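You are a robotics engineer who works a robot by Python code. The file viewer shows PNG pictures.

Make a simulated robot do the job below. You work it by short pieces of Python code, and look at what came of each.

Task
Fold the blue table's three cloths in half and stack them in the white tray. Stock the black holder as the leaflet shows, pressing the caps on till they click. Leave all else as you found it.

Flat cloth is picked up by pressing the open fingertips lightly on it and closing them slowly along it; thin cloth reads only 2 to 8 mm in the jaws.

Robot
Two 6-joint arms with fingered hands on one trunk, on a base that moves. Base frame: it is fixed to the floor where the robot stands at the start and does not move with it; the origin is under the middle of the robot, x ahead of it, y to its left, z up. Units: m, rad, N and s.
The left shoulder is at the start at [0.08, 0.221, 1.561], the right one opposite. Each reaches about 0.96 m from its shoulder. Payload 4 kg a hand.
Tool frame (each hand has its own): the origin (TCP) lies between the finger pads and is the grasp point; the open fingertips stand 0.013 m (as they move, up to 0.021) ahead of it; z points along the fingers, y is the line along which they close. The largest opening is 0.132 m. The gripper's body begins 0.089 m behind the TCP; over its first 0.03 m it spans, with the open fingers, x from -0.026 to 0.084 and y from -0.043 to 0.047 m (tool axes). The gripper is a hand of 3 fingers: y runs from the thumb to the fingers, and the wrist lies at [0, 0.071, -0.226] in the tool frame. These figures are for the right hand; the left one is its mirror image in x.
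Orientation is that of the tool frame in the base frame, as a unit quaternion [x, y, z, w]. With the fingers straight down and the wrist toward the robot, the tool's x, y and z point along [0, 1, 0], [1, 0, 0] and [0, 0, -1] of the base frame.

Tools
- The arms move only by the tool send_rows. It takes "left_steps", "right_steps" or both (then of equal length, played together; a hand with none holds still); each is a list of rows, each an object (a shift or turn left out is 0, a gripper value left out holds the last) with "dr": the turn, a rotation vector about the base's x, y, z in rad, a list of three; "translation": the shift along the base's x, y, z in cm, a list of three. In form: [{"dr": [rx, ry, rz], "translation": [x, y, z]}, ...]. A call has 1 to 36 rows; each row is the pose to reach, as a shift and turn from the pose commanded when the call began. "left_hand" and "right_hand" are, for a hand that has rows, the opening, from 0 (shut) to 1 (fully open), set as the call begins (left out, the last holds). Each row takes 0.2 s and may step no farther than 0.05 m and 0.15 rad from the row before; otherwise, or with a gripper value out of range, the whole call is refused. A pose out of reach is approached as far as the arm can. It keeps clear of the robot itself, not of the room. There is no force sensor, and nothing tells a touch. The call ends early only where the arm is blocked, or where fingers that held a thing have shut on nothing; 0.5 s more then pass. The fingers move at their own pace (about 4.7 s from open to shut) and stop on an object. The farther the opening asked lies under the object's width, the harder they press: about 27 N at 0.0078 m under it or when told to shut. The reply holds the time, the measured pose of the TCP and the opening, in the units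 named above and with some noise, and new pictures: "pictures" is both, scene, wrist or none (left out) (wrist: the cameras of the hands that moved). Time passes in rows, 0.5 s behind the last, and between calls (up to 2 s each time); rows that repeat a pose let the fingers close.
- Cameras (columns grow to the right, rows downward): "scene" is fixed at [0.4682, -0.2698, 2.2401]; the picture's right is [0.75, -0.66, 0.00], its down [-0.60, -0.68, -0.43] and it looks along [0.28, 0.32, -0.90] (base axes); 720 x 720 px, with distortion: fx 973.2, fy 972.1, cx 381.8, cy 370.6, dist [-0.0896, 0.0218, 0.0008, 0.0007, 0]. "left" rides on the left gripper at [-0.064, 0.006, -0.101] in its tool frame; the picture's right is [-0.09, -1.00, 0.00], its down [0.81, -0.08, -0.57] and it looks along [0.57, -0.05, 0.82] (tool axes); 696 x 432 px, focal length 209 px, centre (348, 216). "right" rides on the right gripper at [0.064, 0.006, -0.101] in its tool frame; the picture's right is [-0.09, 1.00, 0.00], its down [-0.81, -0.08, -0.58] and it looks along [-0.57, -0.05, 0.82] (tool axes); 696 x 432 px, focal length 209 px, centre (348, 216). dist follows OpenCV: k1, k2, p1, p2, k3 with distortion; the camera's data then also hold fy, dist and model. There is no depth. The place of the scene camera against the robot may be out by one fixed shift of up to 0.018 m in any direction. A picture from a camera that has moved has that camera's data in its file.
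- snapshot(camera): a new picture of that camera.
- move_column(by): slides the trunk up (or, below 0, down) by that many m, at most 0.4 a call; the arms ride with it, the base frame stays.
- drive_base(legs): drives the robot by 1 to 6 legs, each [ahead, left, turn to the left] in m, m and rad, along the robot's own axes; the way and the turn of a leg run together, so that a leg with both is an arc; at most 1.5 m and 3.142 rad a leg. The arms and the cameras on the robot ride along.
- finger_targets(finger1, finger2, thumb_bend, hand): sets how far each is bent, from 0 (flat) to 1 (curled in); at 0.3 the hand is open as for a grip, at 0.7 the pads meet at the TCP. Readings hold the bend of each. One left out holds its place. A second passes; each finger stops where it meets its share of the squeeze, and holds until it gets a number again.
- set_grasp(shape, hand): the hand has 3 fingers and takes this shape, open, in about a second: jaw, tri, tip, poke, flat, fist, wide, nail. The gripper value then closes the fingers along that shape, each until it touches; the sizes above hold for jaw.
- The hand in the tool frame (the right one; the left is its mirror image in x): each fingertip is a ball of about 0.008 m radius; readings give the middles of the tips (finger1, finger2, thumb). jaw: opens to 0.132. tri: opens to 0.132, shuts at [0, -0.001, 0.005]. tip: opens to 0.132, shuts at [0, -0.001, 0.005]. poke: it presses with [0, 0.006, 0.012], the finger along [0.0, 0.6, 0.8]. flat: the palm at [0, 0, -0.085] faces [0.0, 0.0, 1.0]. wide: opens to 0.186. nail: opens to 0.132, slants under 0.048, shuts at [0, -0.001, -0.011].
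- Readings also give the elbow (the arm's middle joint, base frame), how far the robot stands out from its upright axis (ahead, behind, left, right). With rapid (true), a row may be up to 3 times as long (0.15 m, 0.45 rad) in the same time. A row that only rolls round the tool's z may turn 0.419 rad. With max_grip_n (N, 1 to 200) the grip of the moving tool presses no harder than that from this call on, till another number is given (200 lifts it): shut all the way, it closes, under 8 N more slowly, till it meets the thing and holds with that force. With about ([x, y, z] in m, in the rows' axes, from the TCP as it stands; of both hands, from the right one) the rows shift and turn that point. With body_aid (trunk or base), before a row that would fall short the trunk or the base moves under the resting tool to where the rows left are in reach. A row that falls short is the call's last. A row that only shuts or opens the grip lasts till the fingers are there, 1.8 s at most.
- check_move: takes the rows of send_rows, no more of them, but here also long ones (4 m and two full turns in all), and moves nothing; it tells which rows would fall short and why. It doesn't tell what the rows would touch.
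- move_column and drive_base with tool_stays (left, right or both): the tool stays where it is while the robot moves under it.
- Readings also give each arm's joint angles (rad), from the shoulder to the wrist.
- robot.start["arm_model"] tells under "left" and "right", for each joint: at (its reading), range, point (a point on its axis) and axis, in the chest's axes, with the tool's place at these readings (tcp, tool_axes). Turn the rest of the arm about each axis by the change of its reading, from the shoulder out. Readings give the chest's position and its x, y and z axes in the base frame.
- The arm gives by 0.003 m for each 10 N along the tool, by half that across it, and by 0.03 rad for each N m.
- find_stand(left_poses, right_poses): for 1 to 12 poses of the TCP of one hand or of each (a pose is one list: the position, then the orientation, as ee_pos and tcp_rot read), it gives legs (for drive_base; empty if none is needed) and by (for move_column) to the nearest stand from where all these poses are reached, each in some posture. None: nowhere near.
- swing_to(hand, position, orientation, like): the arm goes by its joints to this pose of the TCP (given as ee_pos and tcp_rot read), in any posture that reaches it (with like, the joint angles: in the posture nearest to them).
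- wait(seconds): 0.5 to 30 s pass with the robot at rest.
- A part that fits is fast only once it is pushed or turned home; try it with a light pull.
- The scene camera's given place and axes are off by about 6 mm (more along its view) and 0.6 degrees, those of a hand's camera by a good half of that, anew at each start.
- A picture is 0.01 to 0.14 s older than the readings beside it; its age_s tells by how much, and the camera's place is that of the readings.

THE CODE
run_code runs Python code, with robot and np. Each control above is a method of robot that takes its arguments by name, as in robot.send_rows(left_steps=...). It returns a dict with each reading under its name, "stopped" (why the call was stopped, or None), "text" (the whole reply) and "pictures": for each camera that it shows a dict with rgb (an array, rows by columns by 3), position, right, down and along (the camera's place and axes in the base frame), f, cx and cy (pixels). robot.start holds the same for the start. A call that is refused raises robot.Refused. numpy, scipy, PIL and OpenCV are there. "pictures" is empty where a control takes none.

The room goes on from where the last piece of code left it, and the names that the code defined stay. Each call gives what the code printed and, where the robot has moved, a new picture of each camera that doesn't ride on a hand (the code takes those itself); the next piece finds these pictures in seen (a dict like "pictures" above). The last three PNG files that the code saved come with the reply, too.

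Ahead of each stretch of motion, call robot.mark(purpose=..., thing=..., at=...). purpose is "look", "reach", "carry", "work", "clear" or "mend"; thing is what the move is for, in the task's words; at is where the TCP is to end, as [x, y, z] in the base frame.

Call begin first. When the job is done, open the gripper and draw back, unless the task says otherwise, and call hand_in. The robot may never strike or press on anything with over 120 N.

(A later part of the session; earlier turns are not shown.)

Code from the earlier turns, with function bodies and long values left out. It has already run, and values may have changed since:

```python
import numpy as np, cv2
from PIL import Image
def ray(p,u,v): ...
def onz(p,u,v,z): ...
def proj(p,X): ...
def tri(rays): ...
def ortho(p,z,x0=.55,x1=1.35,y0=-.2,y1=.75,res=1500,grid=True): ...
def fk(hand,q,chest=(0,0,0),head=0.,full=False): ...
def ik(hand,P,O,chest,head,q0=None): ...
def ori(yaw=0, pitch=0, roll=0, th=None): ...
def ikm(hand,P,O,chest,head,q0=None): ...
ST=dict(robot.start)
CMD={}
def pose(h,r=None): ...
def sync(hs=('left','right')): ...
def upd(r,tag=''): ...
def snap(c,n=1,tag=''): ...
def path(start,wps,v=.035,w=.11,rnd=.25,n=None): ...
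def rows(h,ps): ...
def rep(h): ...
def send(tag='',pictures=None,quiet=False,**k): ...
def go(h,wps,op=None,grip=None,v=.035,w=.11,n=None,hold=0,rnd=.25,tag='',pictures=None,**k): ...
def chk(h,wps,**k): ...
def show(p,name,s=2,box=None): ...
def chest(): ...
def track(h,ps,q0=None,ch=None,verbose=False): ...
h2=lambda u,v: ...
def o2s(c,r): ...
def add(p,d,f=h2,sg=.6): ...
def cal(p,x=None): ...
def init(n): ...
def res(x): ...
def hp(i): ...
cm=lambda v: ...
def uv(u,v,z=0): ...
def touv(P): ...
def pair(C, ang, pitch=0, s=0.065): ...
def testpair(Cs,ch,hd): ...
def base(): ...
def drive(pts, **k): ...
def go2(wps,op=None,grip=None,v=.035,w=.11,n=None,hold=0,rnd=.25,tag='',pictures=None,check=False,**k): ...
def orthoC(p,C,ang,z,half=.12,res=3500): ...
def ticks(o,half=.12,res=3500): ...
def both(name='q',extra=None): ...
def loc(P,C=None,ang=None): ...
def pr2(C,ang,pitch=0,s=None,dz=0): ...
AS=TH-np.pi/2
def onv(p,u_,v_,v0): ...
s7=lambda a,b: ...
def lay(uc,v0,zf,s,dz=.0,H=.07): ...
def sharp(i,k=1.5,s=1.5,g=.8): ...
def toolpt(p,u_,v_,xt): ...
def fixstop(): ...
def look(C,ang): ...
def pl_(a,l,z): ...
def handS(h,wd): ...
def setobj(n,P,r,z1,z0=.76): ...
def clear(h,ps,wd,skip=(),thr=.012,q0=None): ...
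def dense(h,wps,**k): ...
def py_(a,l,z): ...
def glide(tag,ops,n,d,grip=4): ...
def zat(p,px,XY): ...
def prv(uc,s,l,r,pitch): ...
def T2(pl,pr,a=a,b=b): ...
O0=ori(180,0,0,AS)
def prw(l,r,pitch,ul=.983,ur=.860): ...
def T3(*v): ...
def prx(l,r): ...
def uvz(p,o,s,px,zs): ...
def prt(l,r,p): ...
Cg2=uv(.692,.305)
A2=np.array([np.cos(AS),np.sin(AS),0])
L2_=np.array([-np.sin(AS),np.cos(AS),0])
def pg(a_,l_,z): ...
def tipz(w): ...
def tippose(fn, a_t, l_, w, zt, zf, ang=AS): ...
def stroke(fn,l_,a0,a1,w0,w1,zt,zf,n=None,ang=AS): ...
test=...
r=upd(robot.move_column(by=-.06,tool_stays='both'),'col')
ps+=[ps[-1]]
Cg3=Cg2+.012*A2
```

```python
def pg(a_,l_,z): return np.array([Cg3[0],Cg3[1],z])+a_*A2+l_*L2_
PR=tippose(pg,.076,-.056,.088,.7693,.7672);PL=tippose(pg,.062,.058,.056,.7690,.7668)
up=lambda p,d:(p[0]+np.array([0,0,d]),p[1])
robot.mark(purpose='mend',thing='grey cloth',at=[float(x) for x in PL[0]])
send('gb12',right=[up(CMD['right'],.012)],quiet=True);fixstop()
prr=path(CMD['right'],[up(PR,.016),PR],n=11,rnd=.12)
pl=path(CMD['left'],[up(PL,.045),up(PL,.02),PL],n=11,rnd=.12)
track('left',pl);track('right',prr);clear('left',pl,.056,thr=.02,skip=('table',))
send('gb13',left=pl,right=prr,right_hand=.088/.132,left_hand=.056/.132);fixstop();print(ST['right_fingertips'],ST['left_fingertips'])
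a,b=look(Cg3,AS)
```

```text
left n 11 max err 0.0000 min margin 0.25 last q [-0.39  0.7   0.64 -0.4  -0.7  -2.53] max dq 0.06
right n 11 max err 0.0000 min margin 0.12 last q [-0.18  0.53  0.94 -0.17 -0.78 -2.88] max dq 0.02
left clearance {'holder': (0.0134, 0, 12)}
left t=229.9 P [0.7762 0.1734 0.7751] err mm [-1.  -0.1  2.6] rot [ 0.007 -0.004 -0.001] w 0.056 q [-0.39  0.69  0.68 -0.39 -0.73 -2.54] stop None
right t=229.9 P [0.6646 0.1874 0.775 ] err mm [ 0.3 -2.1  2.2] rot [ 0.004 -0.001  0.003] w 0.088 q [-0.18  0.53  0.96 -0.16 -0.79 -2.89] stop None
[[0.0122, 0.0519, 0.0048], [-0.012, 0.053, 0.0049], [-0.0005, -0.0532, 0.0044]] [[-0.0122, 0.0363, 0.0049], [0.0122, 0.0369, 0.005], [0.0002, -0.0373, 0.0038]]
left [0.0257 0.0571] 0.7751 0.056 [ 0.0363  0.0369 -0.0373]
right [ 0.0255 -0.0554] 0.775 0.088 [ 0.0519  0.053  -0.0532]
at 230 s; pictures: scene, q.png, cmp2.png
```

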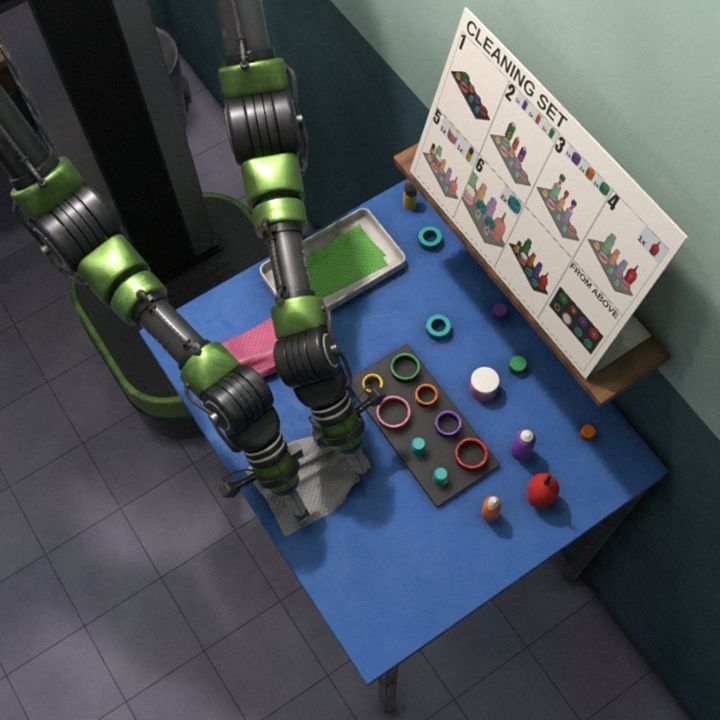

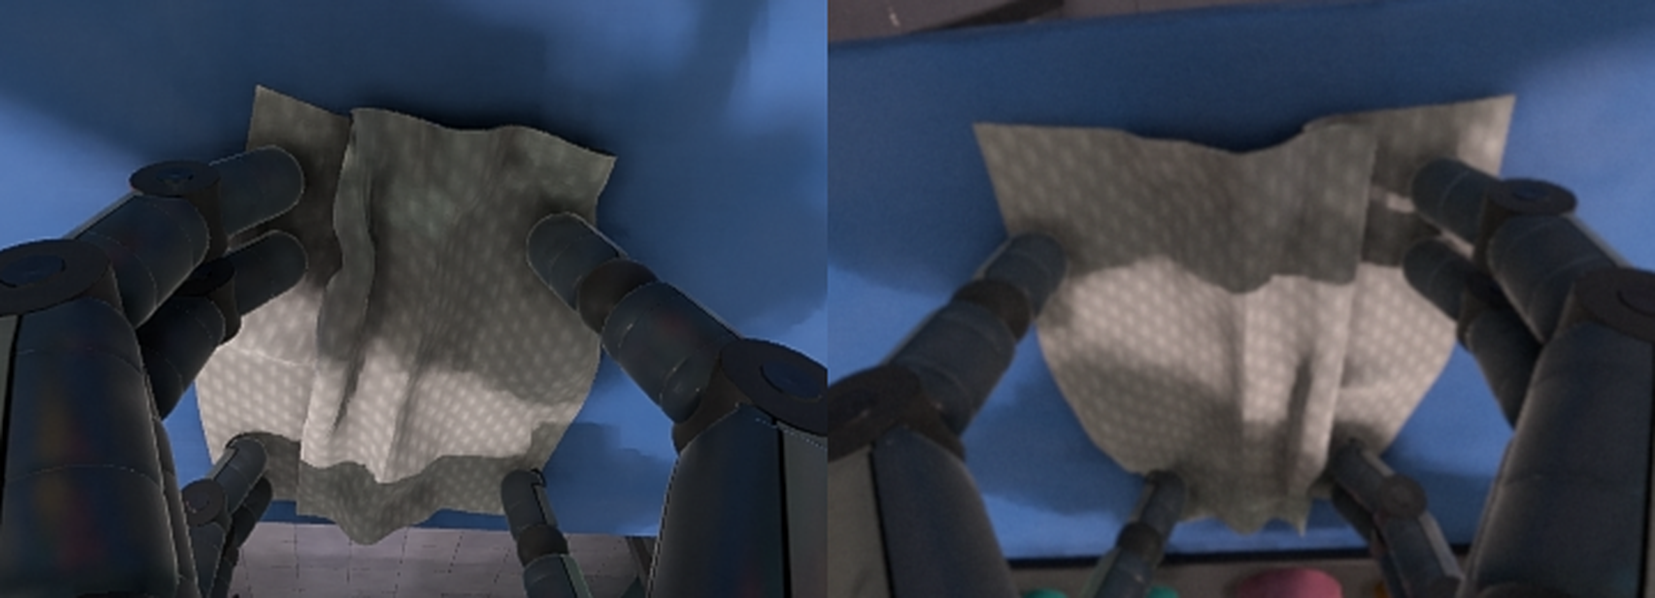

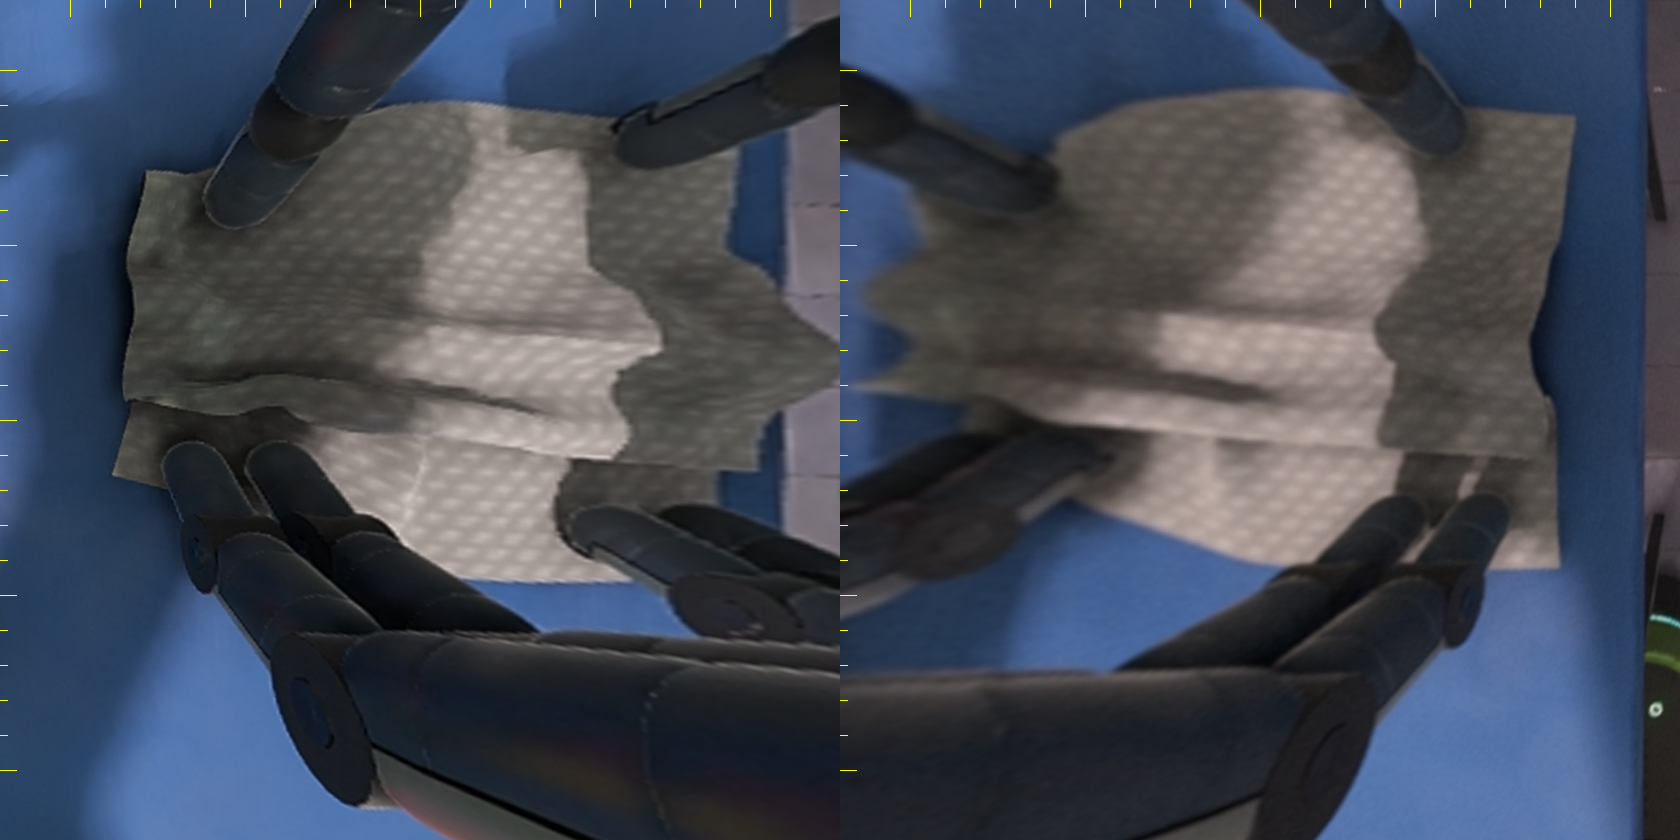

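```python
prr=stroke(pg,-.056,.076,.081,.088,.110,.7693,.7668,n=4);pl=stroke(pg,.058,.062,.074,.056,.094,.7690,.7664,n=7)
prr+=[prr[-1]]*4;pl+=[pl[-1]]
send('gb14',left=pl,right=prr,right_hand=.110/.132,left_hand=.094/.132);fixstop();print(ST['right_fingertips'],ST['left_fingertips'])
a,b=look(Cg3,AS)
```

```text
left t=232.1 P [0.7772 0.1791 0.7743] err mm [-0.8 -1.4  2.1] rot [ 0.005 -0.005 -0.001] w 0.0944 q [-0.4   0.66  0.73 -0.38 -0.76 -2.55] stop None
right t=232.1 P [0.6648 0.1933 0.7739] err mm [-0.2 -2.1  1.3] rot [ 0.008 -0.001  0.003] w 0.0996 q [-0.18  0.51  0.99 -0.16 -0.81 -2.89] stop None
[[0.0121, 0.0631, 0.0052], [-0.012, 0.061, 0.0047], [0.0001, -0.0563, 0.0038]] [[-0.012, 0.0545, 0.0044], [0.0119, 0.059, 0.0045], [0.0, -0.0561, 0.0047]]
left [0.0199 0.0574] 0.7743 0.0944 [ 0.0545  0.059  -0.0561]
right [ 0.0196 -0.0559] 0.7739 0.0996 [ 0.0631  0.061  -0.0563]
at 232 s; pictures: scene, q.png, cmp2.png
```

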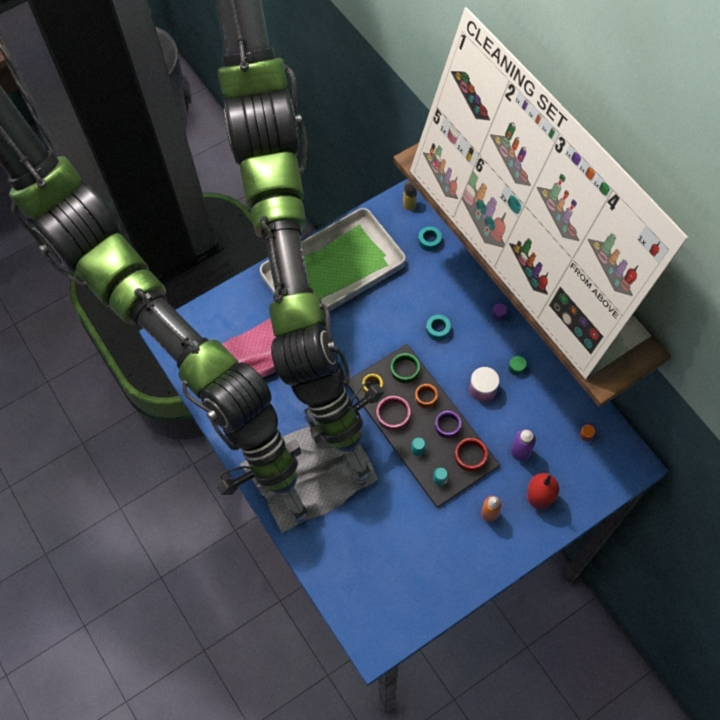

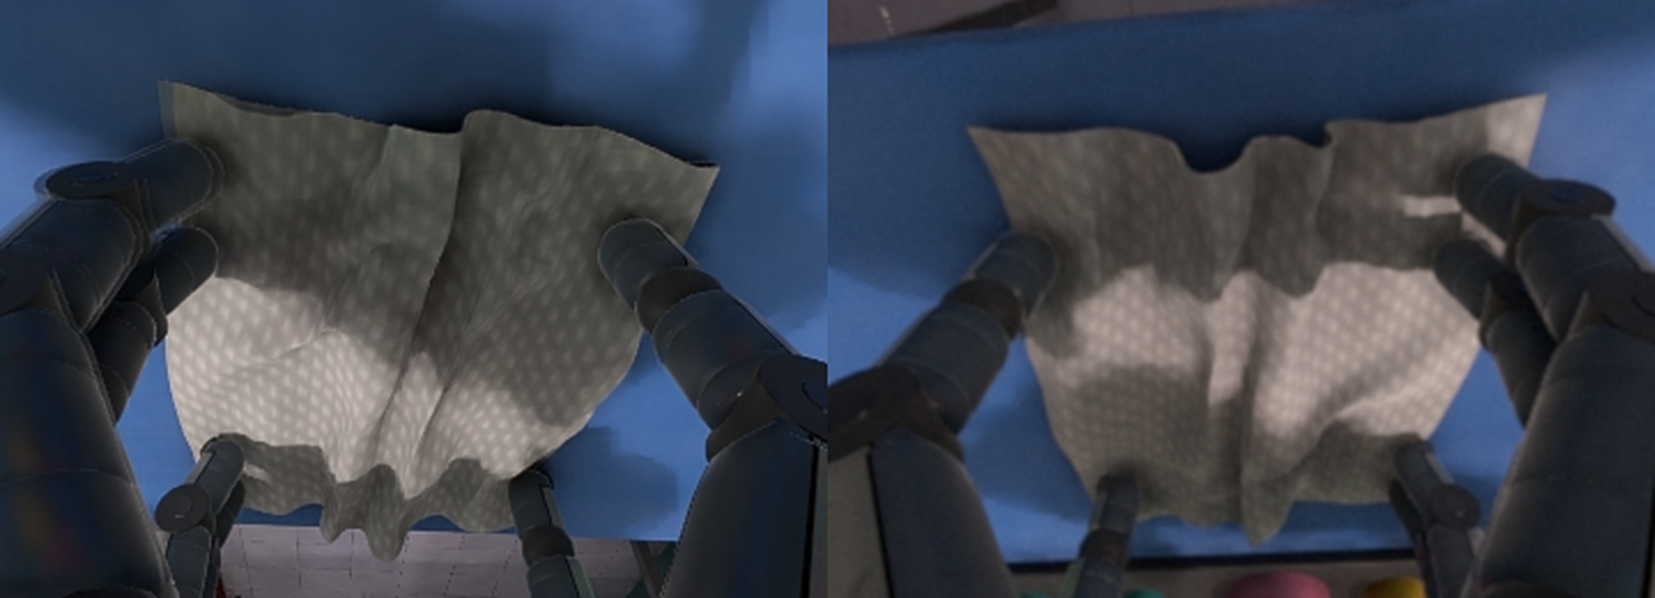

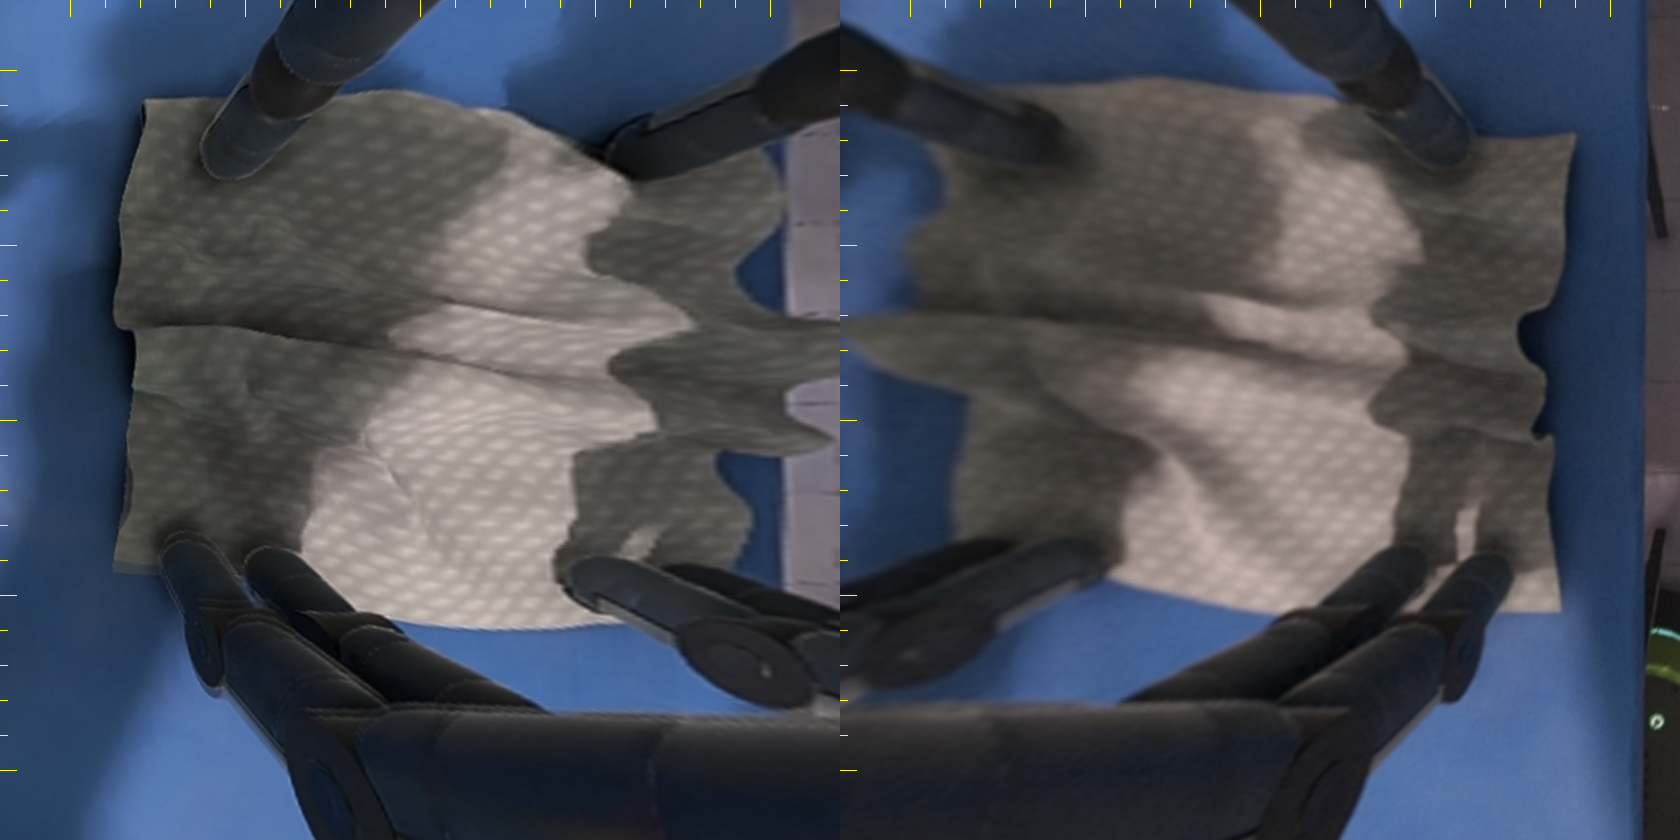

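```python
prr=stroke(pg,-.056,.081,.088,.110,.132,.7699,.7672,n=5);pl=stroke(pg,.058,.074,.088,.094,.132,.7693,.7668,n=7)
prr+=[prr[-1]]*3;pl+=[pl[-1]]
send('gb15',left=pl,right=prr,right_hand=1,left_hand=1);fixstop();print(ST['right_fingertips'],ST['left_fingertips'])
a,b=look(Cg3,AS)
```

```text
left t=234.7 P [0.778  0.1849 0.7727] err mm [-0.6 -0.5  0.2] rot [ 0.002 -0.005 -0.001] w 0.1308 q [-0.4   0.64  0.77 -0.38 -0.77 -2.56] stop None
right t=234.7 P [0.6652 0.1971 0.7737] err mm [-0.3 -2.3  0.7] rot [0.007 0.001 0.003] w 0.1316 q [-0.19  0.49  1.01 -0.16 -0.82 -2.89] stop None
[[0.0124, 0.0743, 0.0054], [-0.0116, 0.0737, 0.0053], [-0.0003, -0.0762, 0.0039]] [[-0.0115, 0.0728, 0.0047], [0.0108, 0.0738, 0.0052], [0.0002, -0.0762, 0.0045]]
left [0.014  0.0574] 0.7727 0.1308 [ 0.0728  0.0738 -0.0762]
right [ 0.0158 -0.056 ] 0.7737 0.1316 [ 0.0743  0.0737 -0.0762]
at 235 s; pictures: scene, q.png, cmp2.png
```

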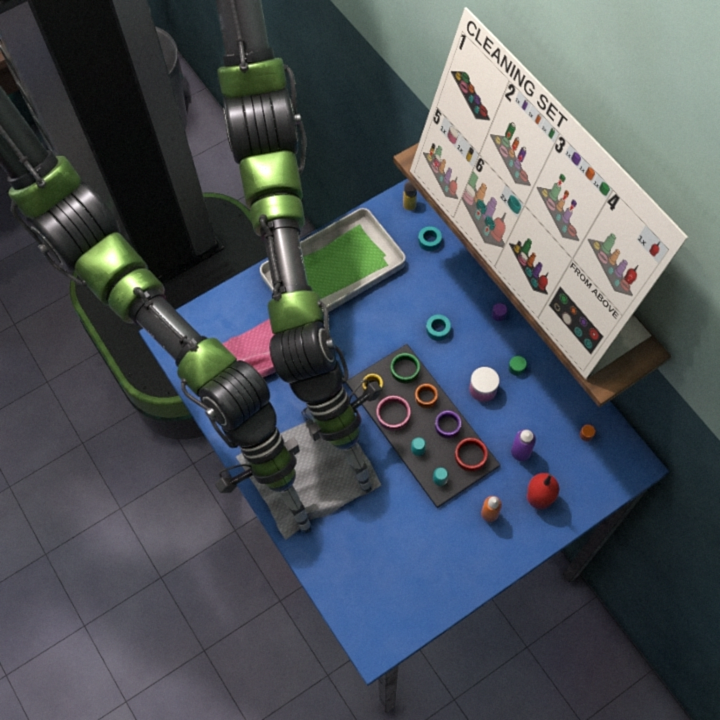

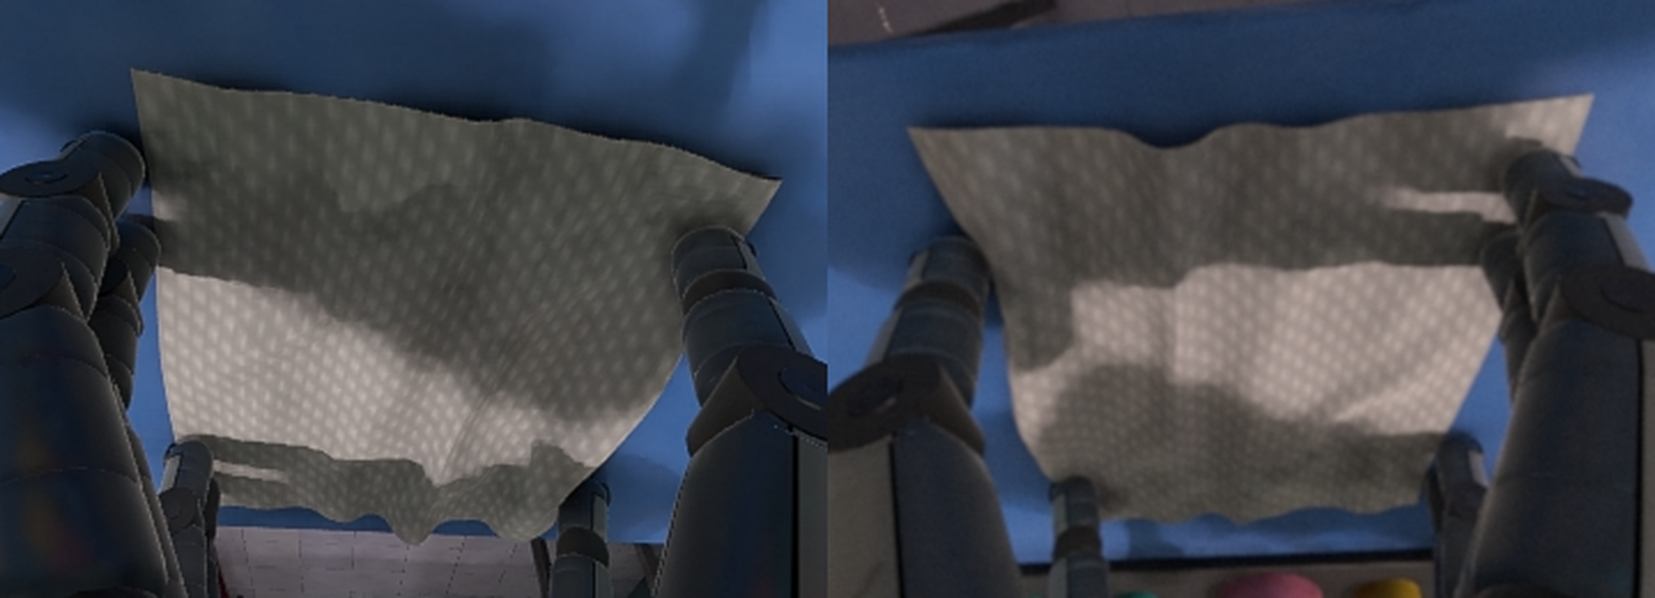

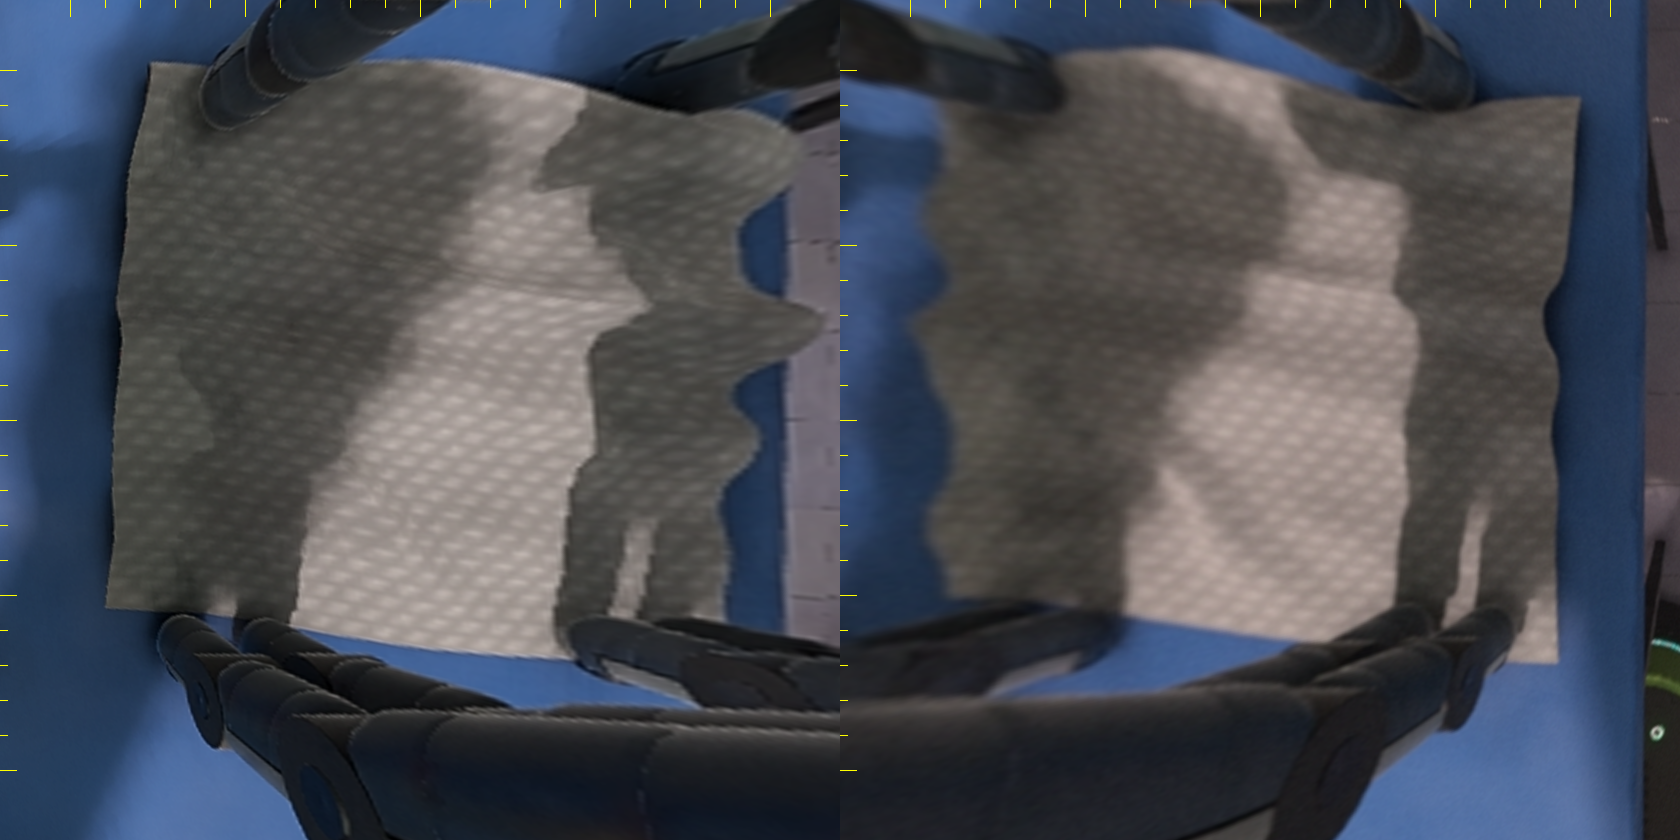

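```python
PR=tippose(pg,.037,-.062,.032,.7693,.7672);PL=tippose(pg,.049,.061,.032,.7689,.7668)
robot.mark(purpose='reach',thing='grey cloth',at=[float(x) for x in PL[0]])
send('gb16',left=[up(CMD['left'],.01),up(CMD['left'],.02)],right=[up(CMD['right'],.01),up(CMD['right'],.02)],quiet=True);fixstop()
prr=path(CMD['right'],[up(PR,.022)],n=14);pl=path(CMD['left'],[up(PL,.022)],n=14)
prr+=path(prr[-1],[PR],n=5);pl+=path(pl[-1],[PL],n=5)
send('gb17',left=pl,right=prr,right_hand=.032/.132,left_hand=.032/.132);fixstop();print(ST['right_fingertips'],ST['left_fingertips'])
a,b=look(Cg3,AS)
```

```text
left t=241.8 P [0.7798 0.1738 0.7746] err mm [-0.5 -0.3  2.7] rot [ 0.007 -0.005 -0.003] w 0.032 q [-0.39  0.68  0.68 -0.38 -0.74 -2.56] stop None
right t=241.8 P [0.6596 0.1993 0.7752] err mm [-0.1 -1.8  2.9] rot [0.007 0.001 0.005] w 0.0316 q [-0.18  0.48  1.03 -0.15 -0.82 -2.91] stop None
[[0.0117, 0.0239, 0.0057], [-0.0123, 0.0234, 0.0052], [0.0007, -0.0244, 0.0037]] [[-0.0119, 0.0225, 0.0052], [0.0117, 0.0242, 0.0049], [-0.0001, -0.0252, 0.0039]]
left [0.0248 0.0606] 0.7746 0.032 [ 0.0225  0.0242 -0.0252]
right [ 0.0143 -0.0618] 0.7752 0.0316 [ 0.0239  0.0234 -0.0244]
at 242 s; pictures: scene, q.png, cmp2.png
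```

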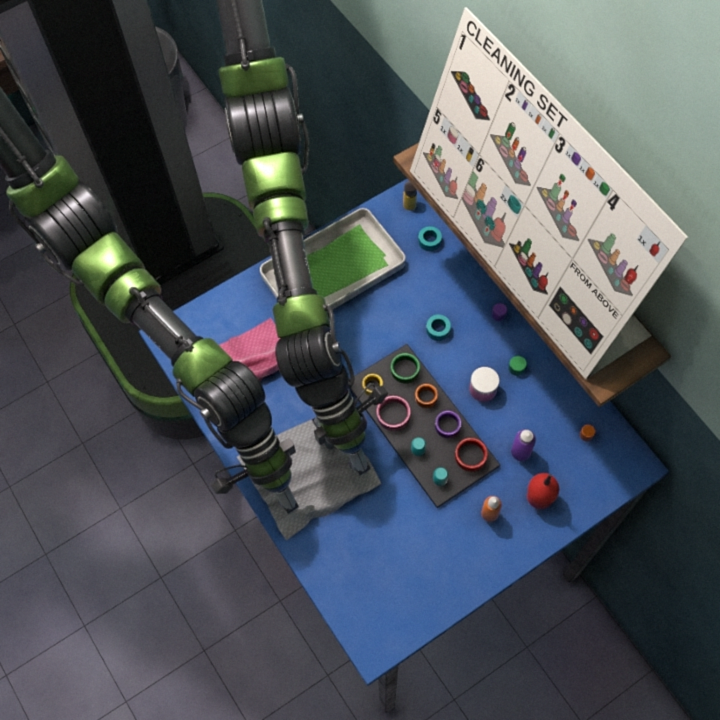

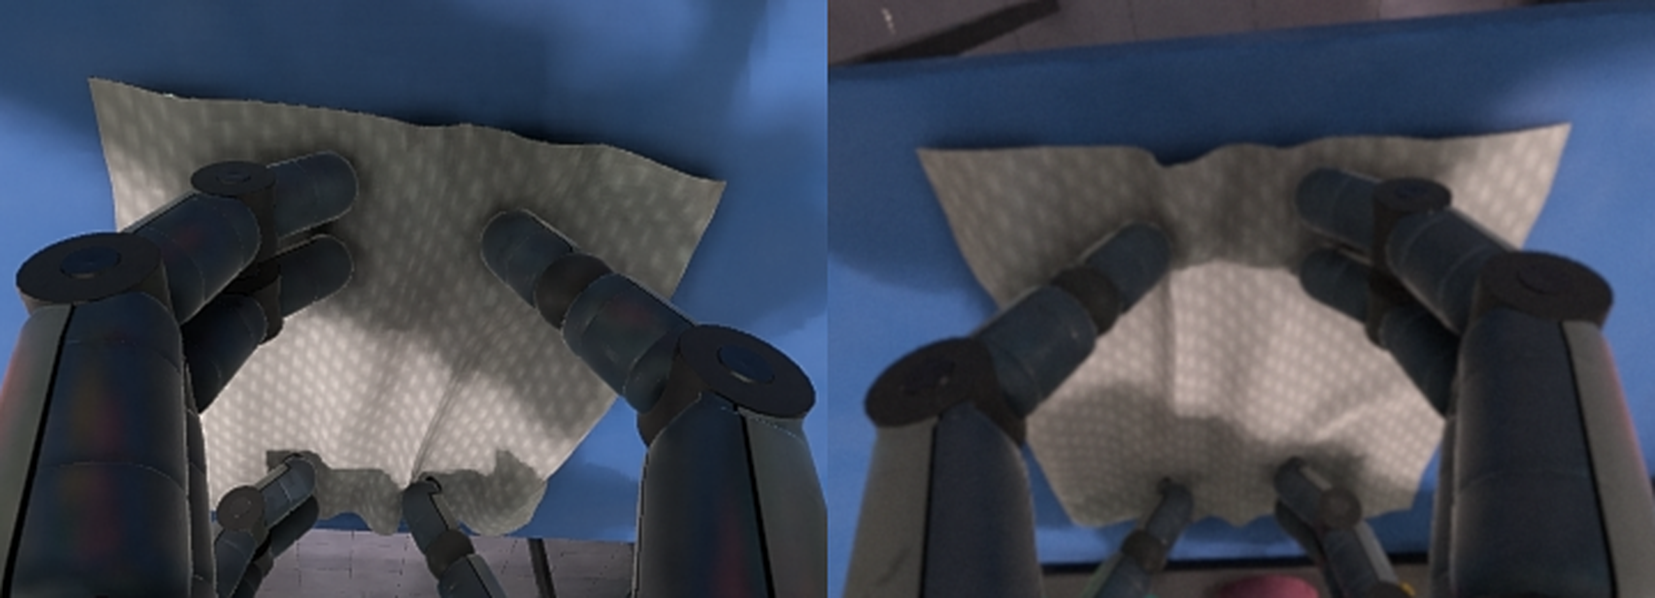

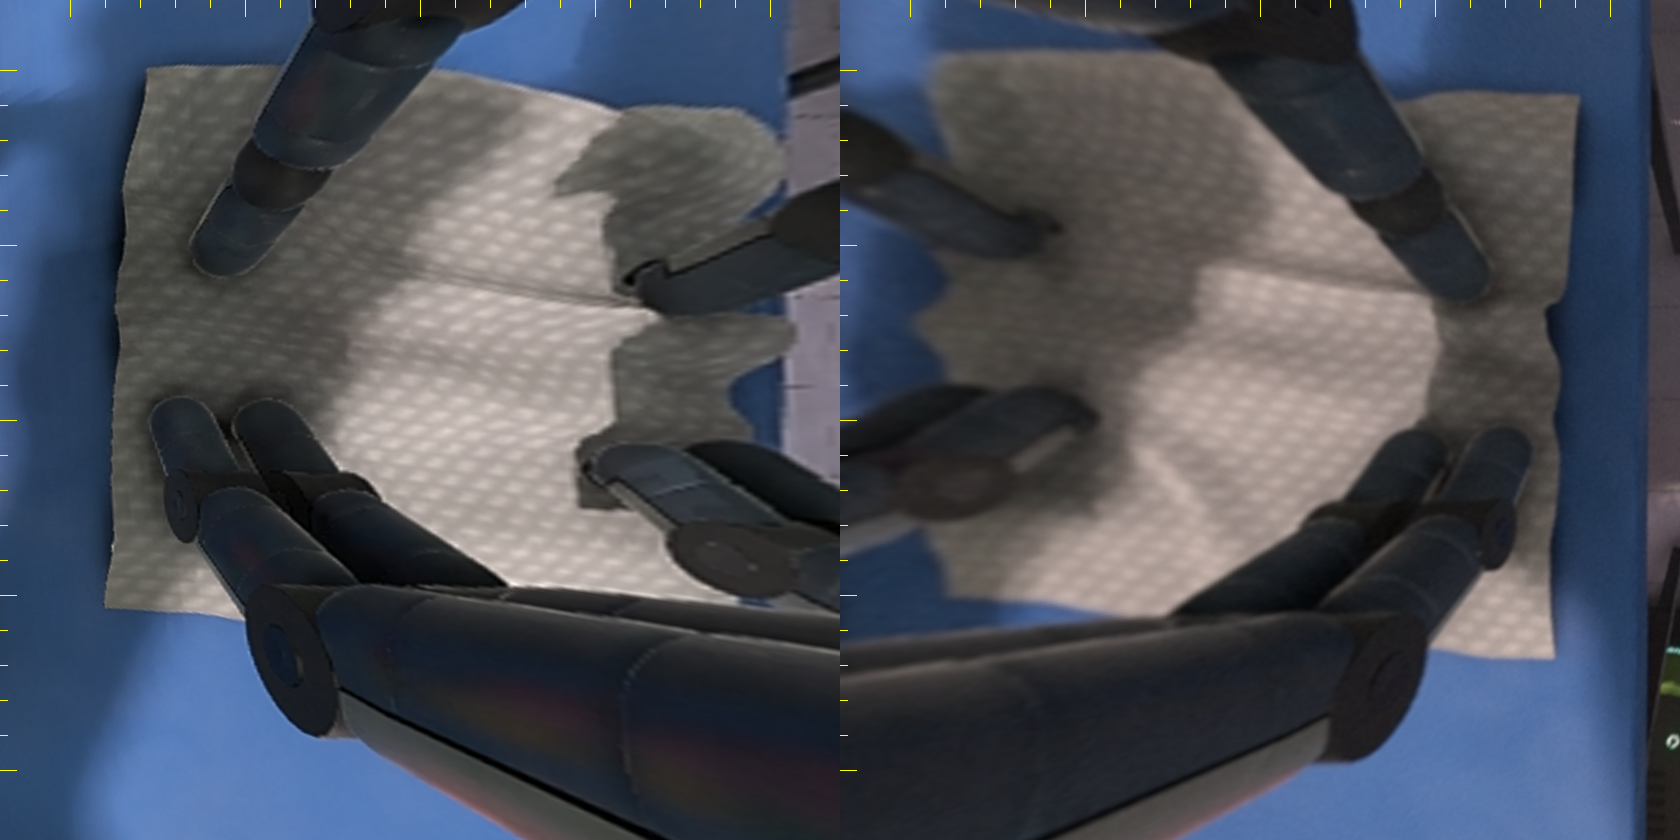

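```python
robot.mark(purpose='work',thing='grey cloth',at=[float(x) for x in PL[0]])
prr=stroke(pg,-.062,.037,.036,.032,.016,.7693,.7672,n=3);pl=stroke(pg,.061,.049,.044,.032,.016,.7689,.7668,n=3)
prr+=[prr[-1]]*2;pl+=[pl[-1]]*2
send('gb18',left=pl,right=prr,right_hand=.014/.132,left_hand=.014/.132,max_grip_n=14);fixstop();print(ST['right_fingertips'],ST['left_fingertips'])
a,b=look(Cg3,AS)
```

```text
left t=243.4 P [0.779  0.1707 0.7722] err mm [-0.9 -0.4  1.1] rot [ 0.005 -0.003 -0.001] w 0.0112 q [-0.39  0.7   0.65 -0.38 -0.72 -2.55] stop None
right t=243.4 P [0.6591 0.1928 0.7723] err mm [ 0.3 -1.4  0.8] rot [0.003 0.001 0.003] w 0.012 q [-0.18  0.51  0.98 -0.16 -0.79 -2.9 ] stop None
[[0.0122, 0.0097, 0.0026], [-0.0122, 0.0095, 0.0016], [-0.0003, -0.0047, -0.0006]] [[-0.012, 0.0069, 0.003], [0.0108, 0.0119, 0.0028], [0.0003, -0.005, 0.0002]]
left [0.028  0.0602] 0.7722 0.0112 [ 0.0069  0.0119 -0.005 ]
right [ 0.0208 -0.0615] 0.7723 0.012 [ 0.0097  0.0095 -0.0047]
at 244 s; pictures: scene, q.png, cmp2.png
```

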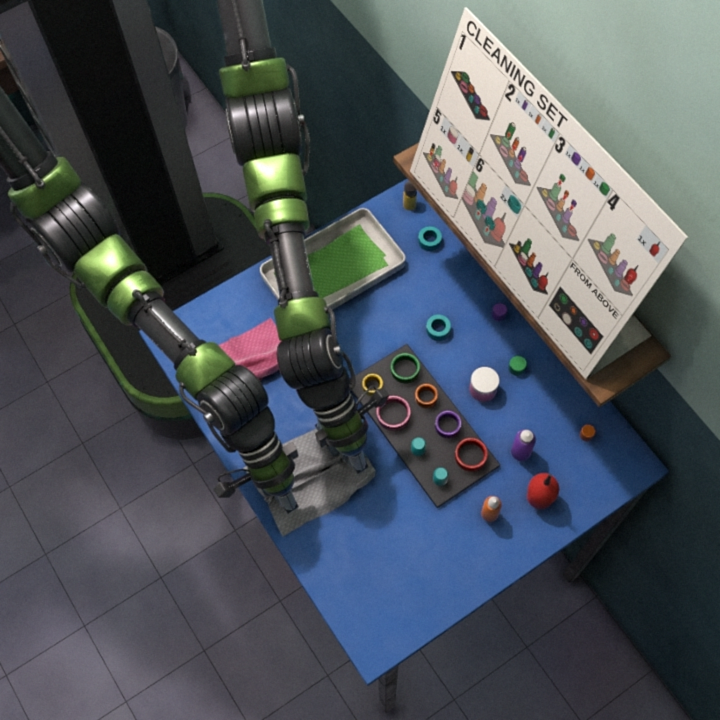

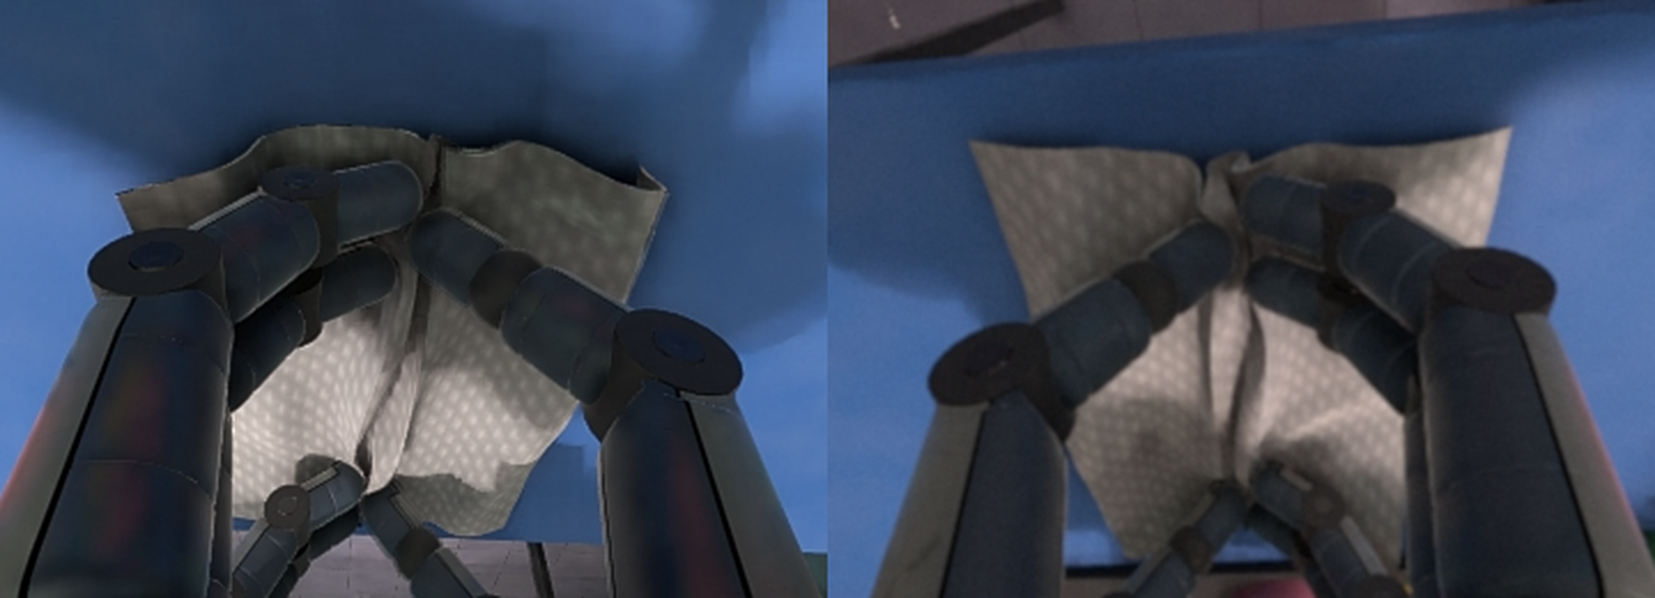

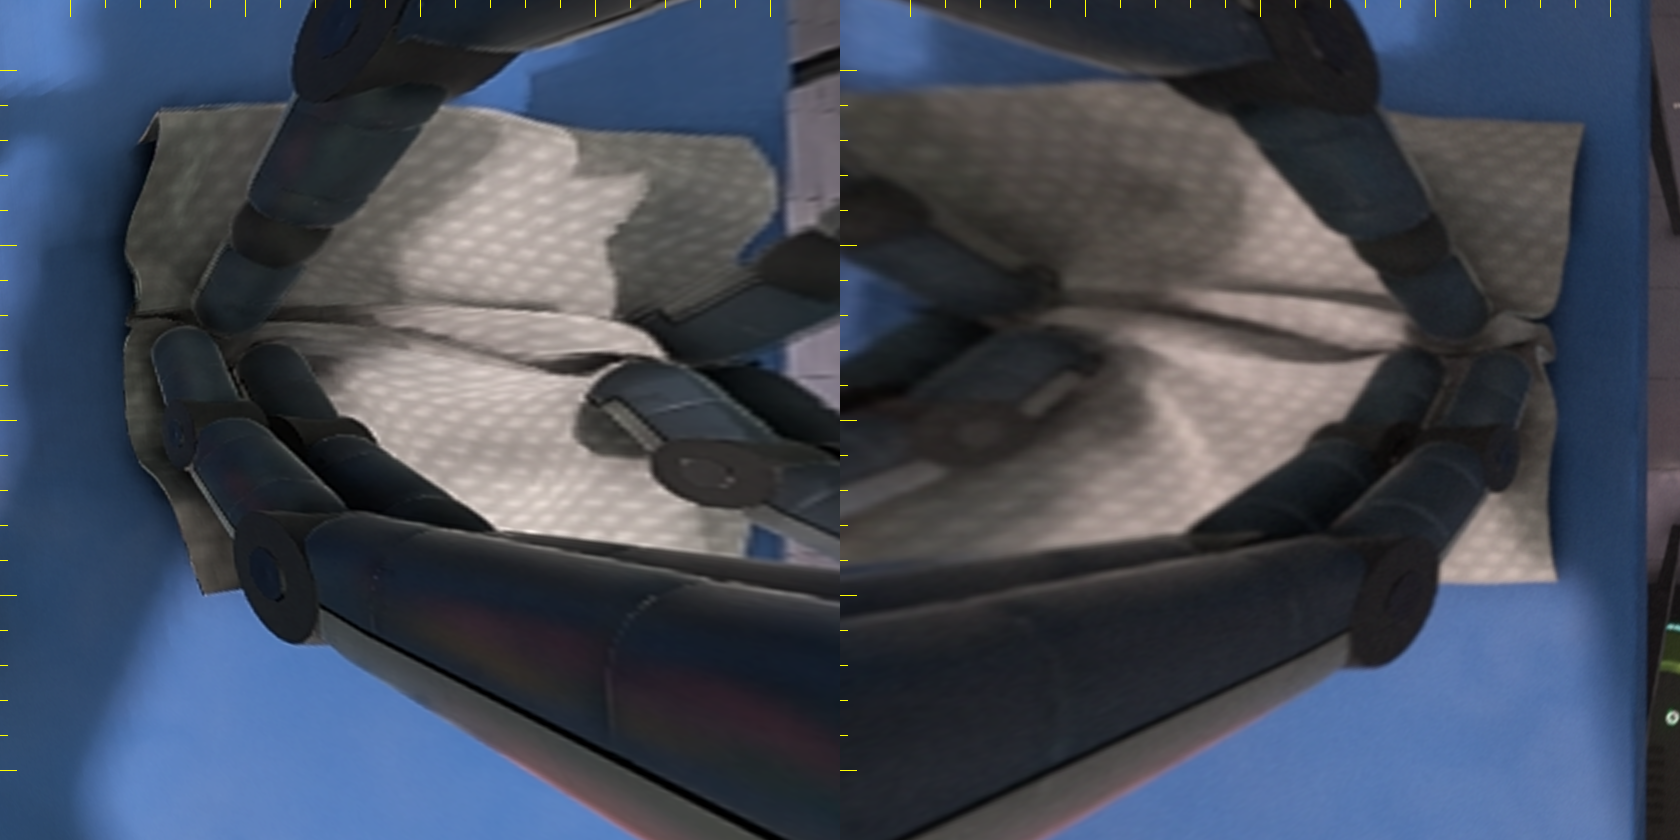

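```python
def zoom(bl_=(310,140,410,270),br_=(300,140,400,270),s=7):
    a=snap('left',6);b=snap('right',10)
    w=(bl_[2]-bl_[0])*s;h=(bl_[3]-bl_[1])*s
    A=Image.fromarray(sharp(a['rgb'],1,1.2,.55)).crop(bl_).resize((w,h),Image.BICUBIC)
    B=Image.fromarray(sharp(b['rgb'],2,1.5,.55)).crop(br_).resize((w,h),Image.BICUBIC)
    Image.fromarray(np.hstack([np.array(A),np.array(B)])).save('z.png');return a,b
a,b=zoom((300,140,410,330),(295,140,405,330),7)
sc=snap('scene',8);show(sharp(sc['rgb'],1,1.2,.6),'s',7,(235,410,390,545))
```

```text
at 244 s; pictures: z.png, s.png
```

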